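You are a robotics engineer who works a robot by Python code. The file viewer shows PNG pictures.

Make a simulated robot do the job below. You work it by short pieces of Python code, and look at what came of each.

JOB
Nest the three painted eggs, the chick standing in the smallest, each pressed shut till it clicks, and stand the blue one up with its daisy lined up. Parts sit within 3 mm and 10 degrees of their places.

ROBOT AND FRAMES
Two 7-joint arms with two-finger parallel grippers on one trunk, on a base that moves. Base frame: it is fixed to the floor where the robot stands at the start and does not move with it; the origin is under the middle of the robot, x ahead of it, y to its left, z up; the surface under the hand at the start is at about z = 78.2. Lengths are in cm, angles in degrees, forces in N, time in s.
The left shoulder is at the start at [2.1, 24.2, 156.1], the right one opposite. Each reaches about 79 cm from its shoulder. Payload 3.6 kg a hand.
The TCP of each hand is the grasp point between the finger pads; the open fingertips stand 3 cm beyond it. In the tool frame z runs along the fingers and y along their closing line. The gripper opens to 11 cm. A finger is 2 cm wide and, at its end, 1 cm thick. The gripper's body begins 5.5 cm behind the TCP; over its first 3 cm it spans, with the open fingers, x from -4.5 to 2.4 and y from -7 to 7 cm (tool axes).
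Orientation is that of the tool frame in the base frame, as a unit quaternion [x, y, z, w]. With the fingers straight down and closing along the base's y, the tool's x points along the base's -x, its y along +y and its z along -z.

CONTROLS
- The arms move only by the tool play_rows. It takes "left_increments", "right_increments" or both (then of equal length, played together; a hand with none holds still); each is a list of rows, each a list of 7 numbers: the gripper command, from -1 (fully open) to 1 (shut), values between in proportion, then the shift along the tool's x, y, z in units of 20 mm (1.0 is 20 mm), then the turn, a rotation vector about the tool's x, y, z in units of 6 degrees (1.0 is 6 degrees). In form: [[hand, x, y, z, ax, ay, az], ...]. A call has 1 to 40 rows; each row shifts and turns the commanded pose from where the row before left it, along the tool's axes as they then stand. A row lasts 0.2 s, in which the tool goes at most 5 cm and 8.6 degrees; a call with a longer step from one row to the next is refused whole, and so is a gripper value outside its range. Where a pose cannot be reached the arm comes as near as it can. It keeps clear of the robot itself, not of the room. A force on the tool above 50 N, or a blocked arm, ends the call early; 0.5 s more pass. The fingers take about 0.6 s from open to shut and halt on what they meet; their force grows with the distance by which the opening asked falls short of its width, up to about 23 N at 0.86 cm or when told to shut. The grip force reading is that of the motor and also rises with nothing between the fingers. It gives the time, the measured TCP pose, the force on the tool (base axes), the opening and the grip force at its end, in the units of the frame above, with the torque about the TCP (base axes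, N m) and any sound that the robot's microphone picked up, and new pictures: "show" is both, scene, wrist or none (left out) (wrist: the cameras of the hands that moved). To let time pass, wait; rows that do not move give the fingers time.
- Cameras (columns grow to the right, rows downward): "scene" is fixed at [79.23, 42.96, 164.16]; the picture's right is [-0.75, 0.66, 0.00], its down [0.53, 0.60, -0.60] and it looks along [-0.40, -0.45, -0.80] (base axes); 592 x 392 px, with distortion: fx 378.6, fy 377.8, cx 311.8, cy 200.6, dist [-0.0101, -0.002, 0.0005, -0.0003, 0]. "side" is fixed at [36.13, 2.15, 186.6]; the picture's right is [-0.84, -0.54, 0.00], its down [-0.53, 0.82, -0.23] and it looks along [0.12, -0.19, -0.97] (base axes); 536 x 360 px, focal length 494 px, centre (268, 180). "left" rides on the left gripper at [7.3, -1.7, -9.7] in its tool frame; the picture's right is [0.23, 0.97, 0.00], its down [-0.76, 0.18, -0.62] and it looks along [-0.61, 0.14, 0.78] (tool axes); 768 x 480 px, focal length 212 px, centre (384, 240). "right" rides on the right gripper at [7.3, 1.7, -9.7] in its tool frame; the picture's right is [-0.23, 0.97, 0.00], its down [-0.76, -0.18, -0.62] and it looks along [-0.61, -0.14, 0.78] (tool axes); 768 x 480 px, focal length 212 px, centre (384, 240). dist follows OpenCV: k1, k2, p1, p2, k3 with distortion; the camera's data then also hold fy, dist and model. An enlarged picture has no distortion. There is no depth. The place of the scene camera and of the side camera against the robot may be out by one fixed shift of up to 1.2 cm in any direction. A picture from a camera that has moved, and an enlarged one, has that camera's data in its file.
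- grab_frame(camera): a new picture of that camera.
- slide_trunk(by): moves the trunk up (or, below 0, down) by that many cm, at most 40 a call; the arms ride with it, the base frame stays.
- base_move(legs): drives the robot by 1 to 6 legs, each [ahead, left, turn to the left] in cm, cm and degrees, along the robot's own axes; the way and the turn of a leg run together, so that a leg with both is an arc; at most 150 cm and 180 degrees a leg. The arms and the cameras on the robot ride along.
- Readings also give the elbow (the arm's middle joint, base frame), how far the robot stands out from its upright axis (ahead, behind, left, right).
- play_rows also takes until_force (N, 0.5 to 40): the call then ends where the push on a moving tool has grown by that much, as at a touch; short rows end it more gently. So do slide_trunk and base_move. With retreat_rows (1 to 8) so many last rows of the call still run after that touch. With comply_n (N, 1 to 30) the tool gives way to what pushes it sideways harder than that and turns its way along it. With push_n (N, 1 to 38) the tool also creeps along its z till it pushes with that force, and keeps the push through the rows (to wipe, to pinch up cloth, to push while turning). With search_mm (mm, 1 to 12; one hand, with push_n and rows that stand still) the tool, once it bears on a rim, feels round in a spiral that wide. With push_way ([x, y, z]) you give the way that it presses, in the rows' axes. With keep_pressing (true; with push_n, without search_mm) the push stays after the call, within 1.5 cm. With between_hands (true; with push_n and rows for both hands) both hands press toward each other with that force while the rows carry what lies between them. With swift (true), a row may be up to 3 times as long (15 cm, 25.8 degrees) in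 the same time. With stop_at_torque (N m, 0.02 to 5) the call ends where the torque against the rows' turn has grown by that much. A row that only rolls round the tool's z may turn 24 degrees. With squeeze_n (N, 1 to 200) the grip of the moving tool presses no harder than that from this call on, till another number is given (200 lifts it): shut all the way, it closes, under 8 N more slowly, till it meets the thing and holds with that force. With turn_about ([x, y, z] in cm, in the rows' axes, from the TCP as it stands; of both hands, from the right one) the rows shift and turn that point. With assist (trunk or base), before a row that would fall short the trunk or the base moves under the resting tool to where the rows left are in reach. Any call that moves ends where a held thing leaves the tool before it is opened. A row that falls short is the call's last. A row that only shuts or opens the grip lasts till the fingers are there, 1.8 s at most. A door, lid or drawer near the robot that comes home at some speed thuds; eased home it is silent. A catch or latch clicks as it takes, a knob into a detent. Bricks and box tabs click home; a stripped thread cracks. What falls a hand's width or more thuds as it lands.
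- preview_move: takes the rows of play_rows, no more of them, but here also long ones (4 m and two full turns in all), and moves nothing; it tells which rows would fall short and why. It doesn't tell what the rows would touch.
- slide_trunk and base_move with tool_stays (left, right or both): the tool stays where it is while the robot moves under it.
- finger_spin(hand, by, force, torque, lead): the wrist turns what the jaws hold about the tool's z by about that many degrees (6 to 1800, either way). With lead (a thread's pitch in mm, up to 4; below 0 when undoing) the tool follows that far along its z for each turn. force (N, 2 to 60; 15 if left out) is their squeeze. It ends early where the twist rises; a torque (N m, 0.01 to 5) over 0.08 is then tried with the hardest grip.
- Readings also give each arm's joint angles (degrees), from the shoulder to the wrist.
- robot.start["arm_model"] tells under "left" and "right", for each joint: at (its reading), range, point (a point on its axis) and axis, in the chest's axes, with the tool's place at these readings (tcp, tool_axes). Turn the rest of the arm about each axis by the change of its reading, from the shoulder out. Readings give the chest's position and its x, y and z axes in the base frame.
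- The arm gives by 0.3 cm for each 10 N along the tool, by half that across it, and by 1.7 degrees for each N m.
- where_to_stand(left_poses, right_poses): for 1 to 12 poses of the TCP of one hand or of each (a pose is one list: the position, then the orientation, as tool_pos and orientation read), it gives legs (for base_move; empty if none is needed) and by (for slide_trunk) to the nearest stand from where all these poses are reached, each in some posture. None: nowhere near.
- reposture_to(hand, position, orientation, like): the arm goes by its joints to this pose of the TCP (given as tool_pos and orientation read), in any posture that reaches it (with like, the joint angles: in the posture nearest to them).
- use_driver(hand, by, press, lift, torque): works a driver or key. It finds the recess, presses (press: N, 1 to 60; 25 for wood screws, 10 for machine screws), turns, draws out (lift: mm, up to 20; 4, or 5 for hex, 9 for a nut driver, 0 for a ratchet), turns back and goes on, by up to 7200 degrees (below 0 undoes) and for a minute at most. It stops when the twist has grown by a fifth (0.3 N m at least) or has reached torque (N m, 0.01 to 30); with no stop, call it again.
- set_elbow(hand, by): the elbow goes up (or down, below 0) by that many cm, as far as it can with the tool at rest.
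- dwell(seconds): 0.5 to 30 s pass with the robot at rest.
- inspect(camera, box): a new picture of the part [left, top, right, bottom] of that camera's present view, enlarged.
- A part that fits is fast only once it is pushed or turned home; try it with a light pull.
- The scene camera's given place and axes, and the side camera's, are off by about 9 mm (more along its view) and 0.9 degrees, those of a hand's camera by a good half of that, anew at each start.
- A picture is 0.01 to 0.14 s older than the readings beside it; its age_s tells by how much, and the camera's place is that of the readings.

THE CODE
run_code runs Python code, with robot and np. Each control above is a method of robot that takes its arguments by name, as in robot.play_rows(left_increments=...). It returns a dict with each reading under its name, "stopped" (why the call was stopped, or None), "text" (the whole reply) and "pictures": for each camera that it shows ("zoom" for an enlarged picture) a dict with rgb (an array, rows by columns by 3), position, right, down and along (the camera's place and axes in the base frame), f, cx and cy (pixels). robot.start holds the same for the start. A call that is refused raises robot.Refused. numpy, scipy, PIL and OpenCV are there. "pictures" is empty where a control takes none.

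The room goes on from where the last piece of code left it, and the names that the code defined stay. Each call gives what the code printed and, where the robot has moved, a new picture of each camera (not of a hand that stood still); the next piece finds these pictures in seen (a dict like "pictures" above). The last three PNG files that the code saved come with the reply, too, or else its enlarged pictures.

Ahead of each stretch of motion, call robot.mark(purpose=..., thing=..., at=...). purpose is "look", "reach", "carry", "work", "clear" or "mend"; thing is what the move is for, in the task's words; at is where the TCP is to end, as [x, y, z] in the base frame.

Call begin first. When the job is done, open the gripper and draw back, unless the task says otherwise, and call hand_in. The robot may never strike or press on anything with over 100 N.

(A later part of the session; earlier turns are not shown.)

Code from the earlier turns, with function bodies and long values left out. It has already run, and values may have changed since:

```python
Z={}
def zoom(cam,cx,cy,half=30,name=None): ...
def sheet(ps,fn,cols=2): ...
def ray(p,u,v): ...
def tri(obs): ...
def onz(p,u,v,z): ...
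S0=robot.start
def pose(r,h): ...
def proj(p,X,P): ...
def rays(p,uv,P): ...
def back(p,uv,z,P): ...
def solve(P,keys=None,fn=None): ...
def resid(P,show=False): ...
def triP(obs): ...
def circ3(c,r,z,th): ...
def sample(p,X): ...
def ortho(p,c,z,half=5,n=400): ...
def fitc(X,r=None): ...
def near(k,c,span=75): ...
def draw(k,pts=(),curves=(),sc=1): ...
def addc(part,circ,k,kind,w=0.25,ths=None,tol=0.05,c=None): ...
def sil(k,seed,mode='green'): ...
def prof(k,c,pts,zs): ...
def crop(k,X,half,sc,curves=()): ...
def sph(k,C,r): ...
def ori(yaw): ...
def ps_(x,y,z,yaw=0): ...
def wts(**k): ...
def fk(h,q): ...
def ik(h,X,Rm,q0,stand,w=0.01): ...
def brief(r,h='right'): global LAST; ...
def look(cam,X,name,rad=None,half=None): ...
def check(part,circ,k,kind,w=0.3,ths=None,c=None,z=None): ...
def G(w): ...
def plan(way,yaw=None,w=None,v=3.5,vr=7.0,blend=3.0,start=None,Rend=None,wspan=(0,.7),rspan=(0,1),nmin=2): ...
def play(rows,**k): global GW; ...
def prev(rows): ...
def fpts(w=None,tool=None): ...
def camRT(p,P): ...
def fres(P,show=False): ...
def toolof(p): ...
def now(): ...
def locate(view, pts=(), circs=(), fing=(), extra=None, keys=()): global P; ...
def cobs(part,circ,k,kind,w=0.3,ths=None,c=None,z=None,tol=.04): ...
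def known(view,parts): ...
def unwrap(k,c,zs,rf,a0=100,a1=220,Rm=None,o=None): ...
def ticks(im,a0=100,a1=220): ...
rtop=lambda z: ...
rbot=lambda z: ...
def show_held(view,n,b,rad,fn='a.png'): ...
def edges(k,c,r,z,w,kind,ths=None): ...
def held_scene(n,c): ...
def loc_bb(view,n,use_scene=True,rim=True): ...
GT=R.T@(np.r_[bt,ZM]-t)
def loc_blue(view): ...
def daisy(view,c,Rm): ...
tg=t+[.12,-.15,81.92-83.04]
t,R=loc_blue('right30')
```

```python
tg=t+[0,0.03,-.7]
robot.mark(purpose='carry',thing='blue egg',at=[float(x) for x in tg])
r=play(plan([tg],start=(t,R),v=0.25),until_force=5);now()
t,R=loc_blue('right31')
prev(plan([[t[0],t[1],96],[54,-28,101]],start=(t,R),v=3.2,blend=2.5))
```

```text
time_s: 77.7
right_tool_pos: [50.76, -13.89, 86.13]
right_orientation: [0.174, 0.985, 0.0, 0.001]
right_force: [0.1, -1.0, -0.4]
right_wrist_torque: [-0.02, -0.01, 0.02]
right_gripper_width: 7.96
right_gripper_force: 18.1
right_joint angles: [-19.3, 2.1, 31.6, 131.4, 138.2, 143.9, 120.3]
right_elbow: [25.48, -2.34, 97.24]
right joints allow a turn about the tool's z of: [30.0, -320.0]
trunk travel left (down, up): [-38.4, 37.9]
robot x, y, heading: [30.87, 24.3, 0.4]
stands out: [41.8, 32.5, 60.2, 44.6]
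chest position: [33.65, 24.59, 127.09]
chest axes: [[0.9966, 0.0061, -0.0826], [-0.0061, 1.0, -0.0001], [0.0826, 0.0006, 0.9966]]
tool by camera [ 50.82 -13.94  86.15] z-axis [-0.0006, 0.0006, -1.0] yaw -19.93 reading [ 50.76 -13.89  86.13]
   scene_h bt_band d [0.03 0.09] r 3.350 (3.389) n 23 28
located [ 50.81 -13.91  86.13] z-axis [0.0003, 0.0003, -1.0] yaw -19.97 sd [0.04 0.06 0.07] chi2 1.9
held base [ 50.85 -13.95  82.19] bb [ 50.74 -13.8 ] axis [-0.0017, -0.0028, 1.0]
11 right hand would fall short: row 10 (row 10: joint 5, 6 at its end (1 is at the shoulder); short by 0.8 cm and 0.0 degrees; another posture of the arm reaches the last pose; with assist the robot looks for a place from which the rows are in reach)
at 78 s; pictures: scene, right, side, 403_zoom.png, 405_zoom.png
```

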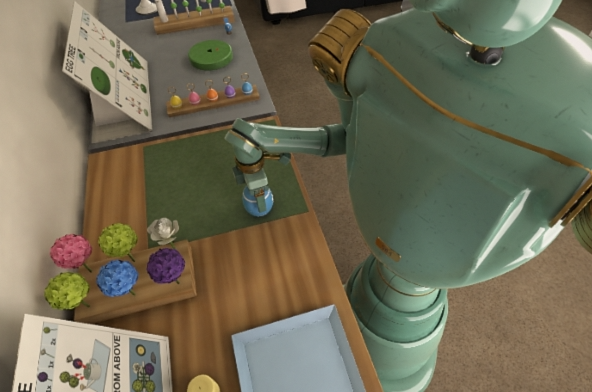

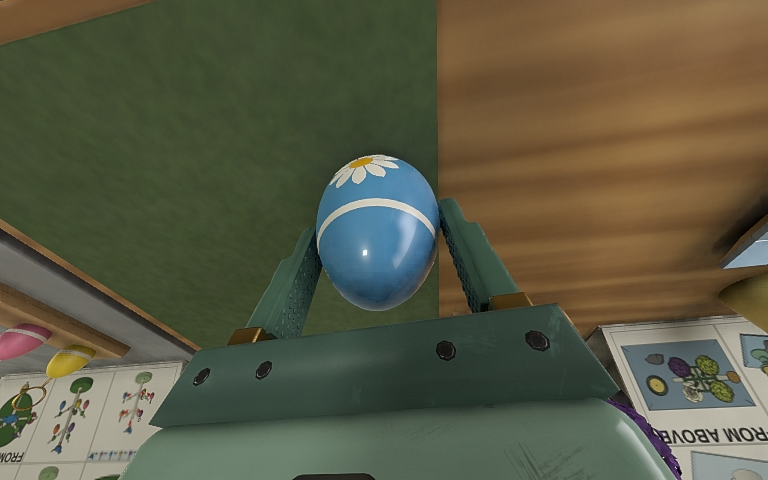

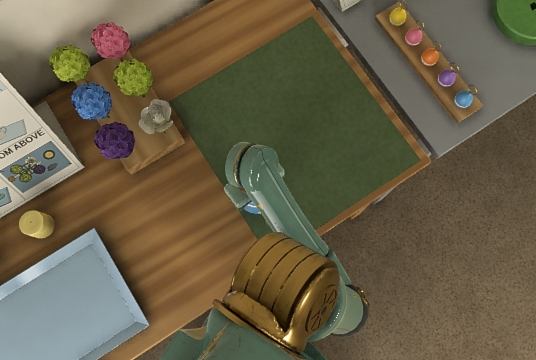

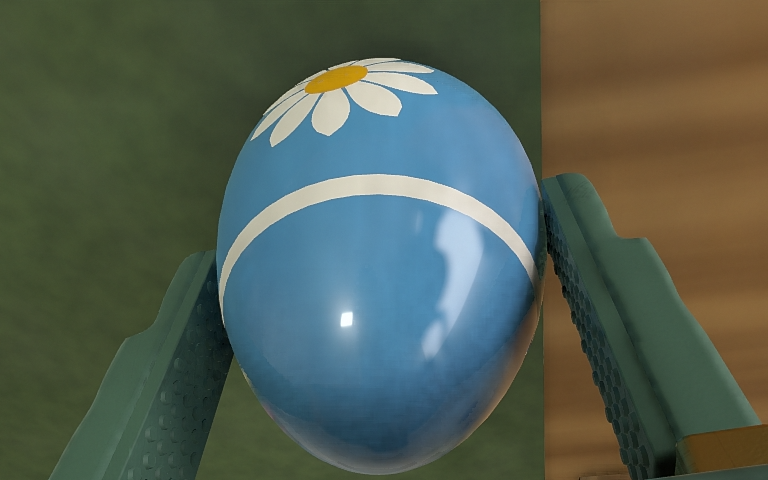

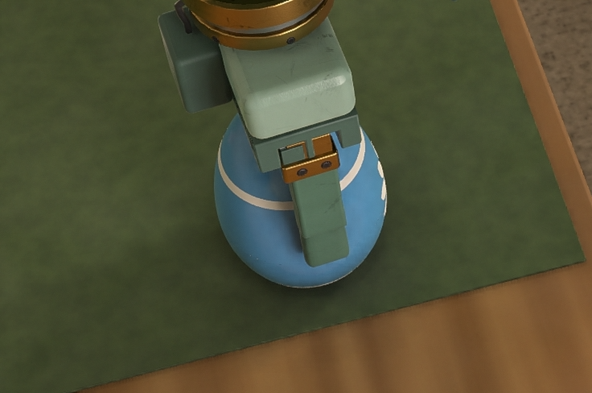

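```python
robot.mark(purpose='clear',thing='blue egg',at=[float(t[0]),float(t[1]),float(t[2]+20)])
r=play([[G(9.),0,0,0,0,0,0],[-1,0,0,0,0,0,0]])
assert r['right_gripper_width']>10
r=robot.slide_trunk(by=20);brief(r,'both')
c=np.array([50.85,-13.95,82.2])
look('scene',c+[0,0,1.5],'sceneF');look('right',c,'rightF',5)
check('bt','bt_band','sceneF','white',.7,near('sceneF',c,80),c=c[:2],z=82.2+3.8)
check('bt','bt_band','rightF','white',.6,near('rightF',c,120),c=c[:2],z=82.2+3.8)
check('bt','bt_base','rightF','green',.4,near('rightF',c,80),c=c[:2],z=82.2)
sheet([Z['sceneF'],Z['rightF']],'a.png')
sheet([S0['pictures']['scene'],robot.grab_frame(camera='scene')['pictures']['scene'],S0['pictures']['side'],robot.grab_frame(camera='side')['pictures']['side']],'b.png')
```

```text
time_s: 78.6
right_tool_pos: [50.74, -13.92, 86.14]
right_orientation: [0.174, 0.985, 0.0, 0.0]
right_force: [-0.2, -0.1, 0.3]
right_mean force: [-0.16, -0.04, -0.48]
right_wrist_torque: [-0.01, 0.0, 0.05]
right_gripper_width: 10.99
right_gripper_force: 0.0
right_joint angles: [-19.3, 2.1, 31.6, 131.3, 138.2, 143.8, 120.2]
right_elbow: [25.48, -2.34, 97.24]
right joints allow a turn about the tool's z of: [30.0, -320.0]
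trunk travel left (down, up): [-38.4, 37.9]
robot x, y, heading: [30.87, 24.3, 0.4]
stands out: [41.9, 32.5, 60.2, 45.5]
chest position: [33.65, 24.58, 127.09]
chest axes: [[0.9966, 0.0061, -0.0826], [-0.0061, 1.0, -0.0001], [0.0826, 0.0006, 0.9966]]
time_s: 81.5
left_tool_pos: [66.95, 58.38, 133.96]
left_orientation: [-0.003, 1.0, 0.001, 0.0]
left_force: [-0.6, 0.5, 0.4]
left_wrist_torque: [-0.02, 0.01, 0.02]
left_gripper_width: 10.99
left_gripper_force: 0.2
left_joint angles: [88.5, 70.6, -75.9, 118.2, 139.8, -126.2, 92.6]
left_elbow: [45.56, 77.28, 147.47]
right_tool_pos: [50.83, -13.85, 106.18]
right_orientation: [0.174, 0.985, 0.0, 0.0]
right_force: [-0.4, 0.5, 0.1]
right_wrist_torque: [0.0, 0.0, -0.04]
right_gripper_width: 10.99
right_gripper_force: 0.1
right_joint angles: [-19.4, 4.7, 28.5, 128.2, 135.8, 146.1, 121.4]
right_elbow: [25.02, -3.65, 116.78]
trunk travel left (down, up): [-58.4, 17.9]
robot x, y, heading: [30.87, 24.3, 0.4]
stands out: [41.8, 32.5, 59.6, 45.4]
chest position: [31.04, 24.48, 147.08]
chest axes: [[0.9999, 0.0061, -0.0094], [-0.0061, 1.0, 0.0], [0.0094, 0.0, 1.0]]
sceneF bt_band centre [ 50.83 -13.86] d [-0.02  0.09] r 3.377 (3.389) n 41 41
rightF bt_band centre [ 50.77 -13.81] d [-0.08  0.14] r 3.381 (3.389) n 61 61
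rightF bt_base centre [ 50.7  -13.77] d [-0.15  0.18] r 4.073 (4.107) n 34 41
at 82 s; pictures: scene, right, left, side, a.png, b.png
```

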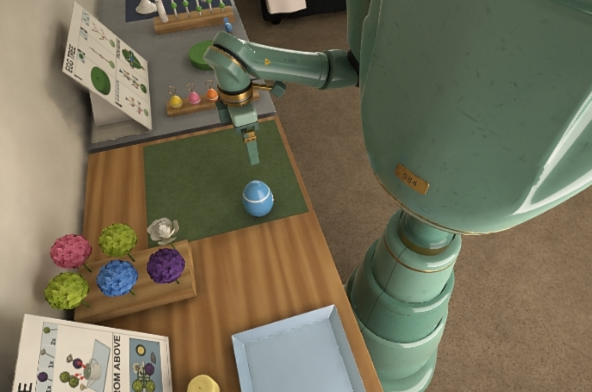

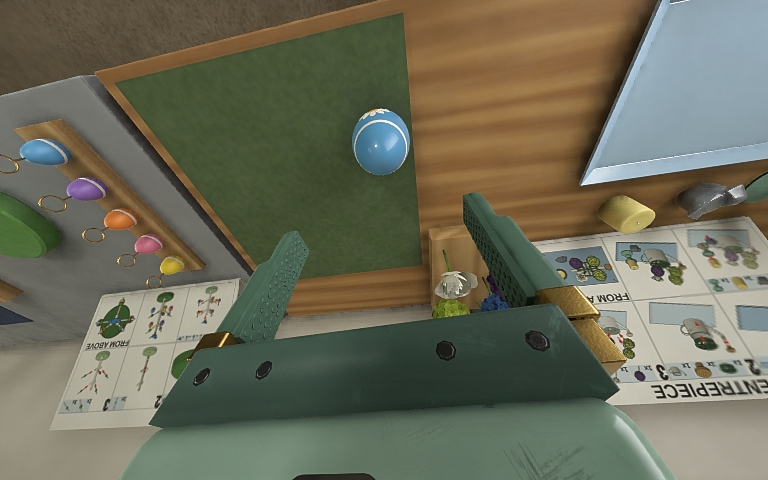

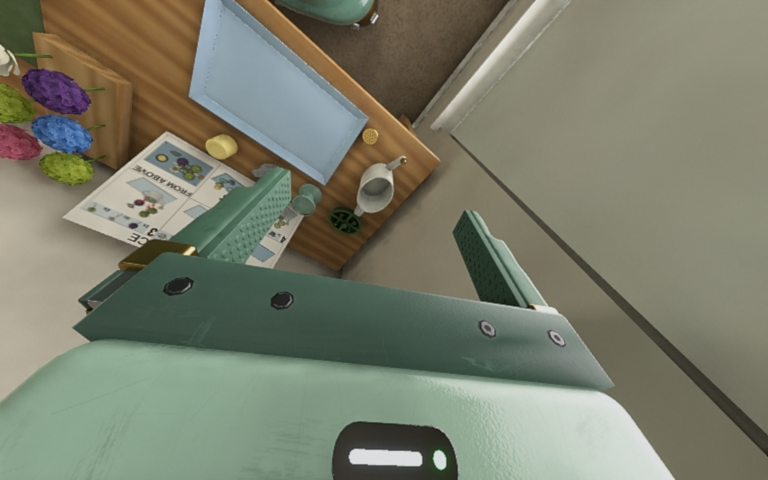

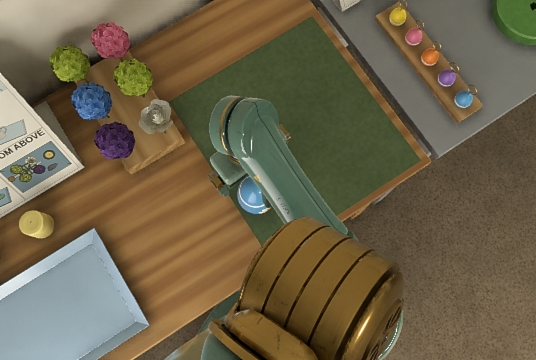

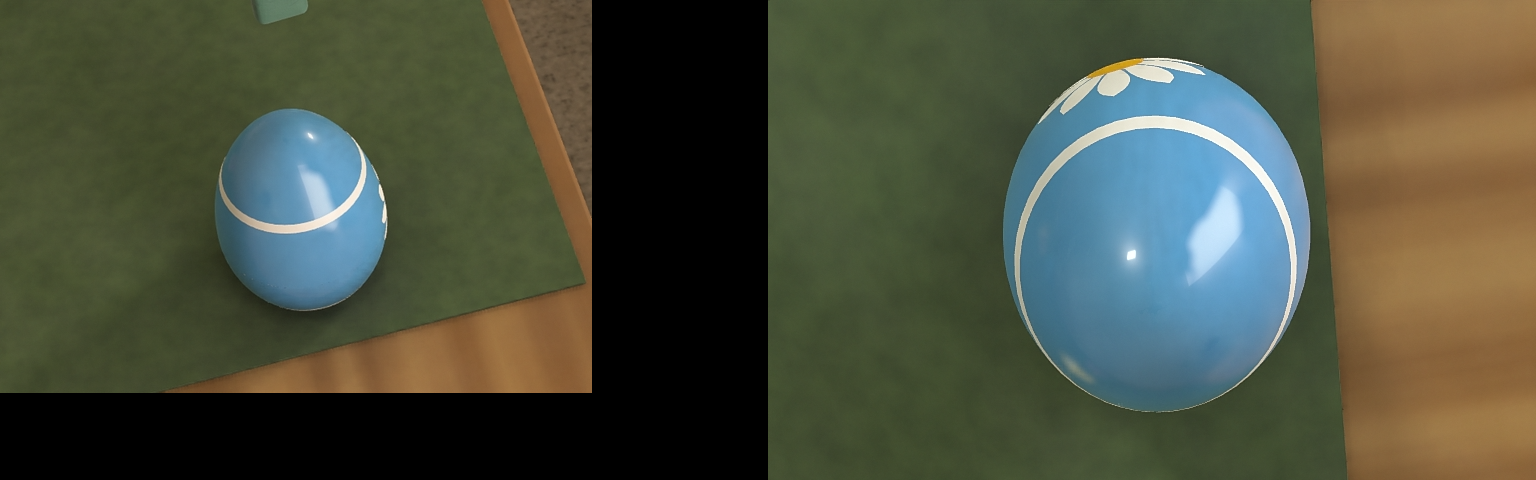

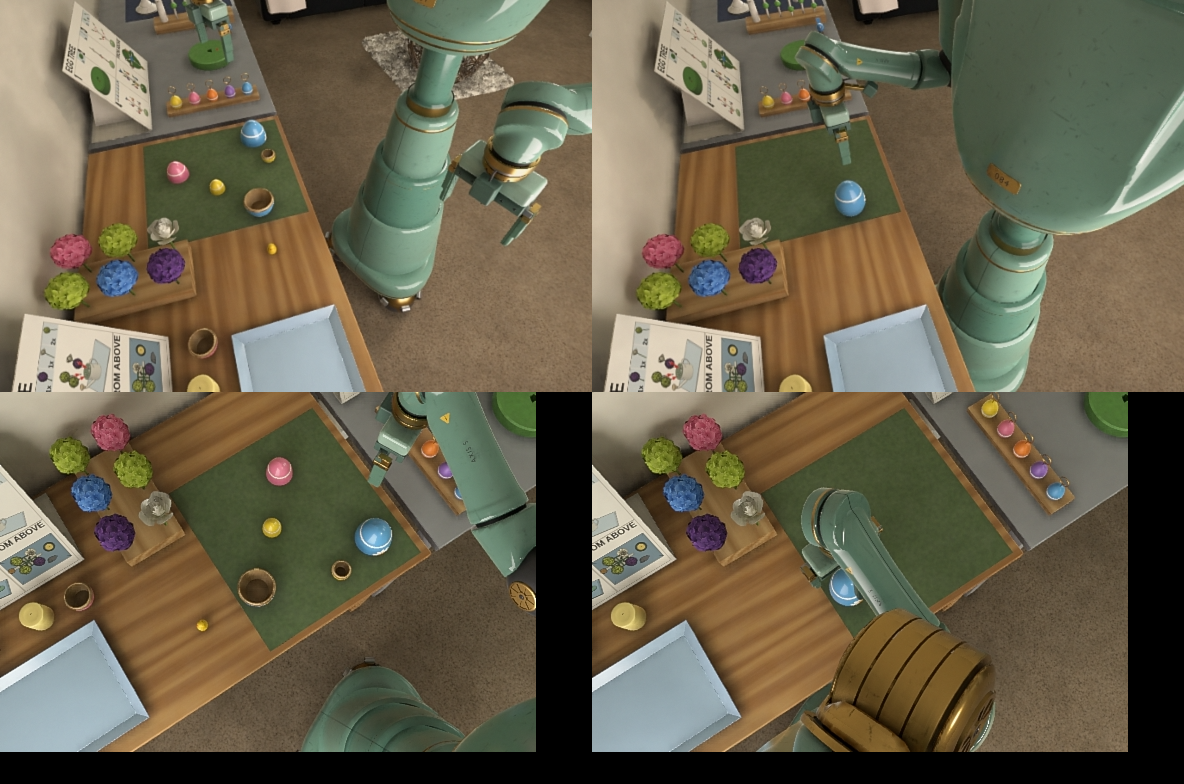

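Request:
hand_in()

```text
Handed in.
```

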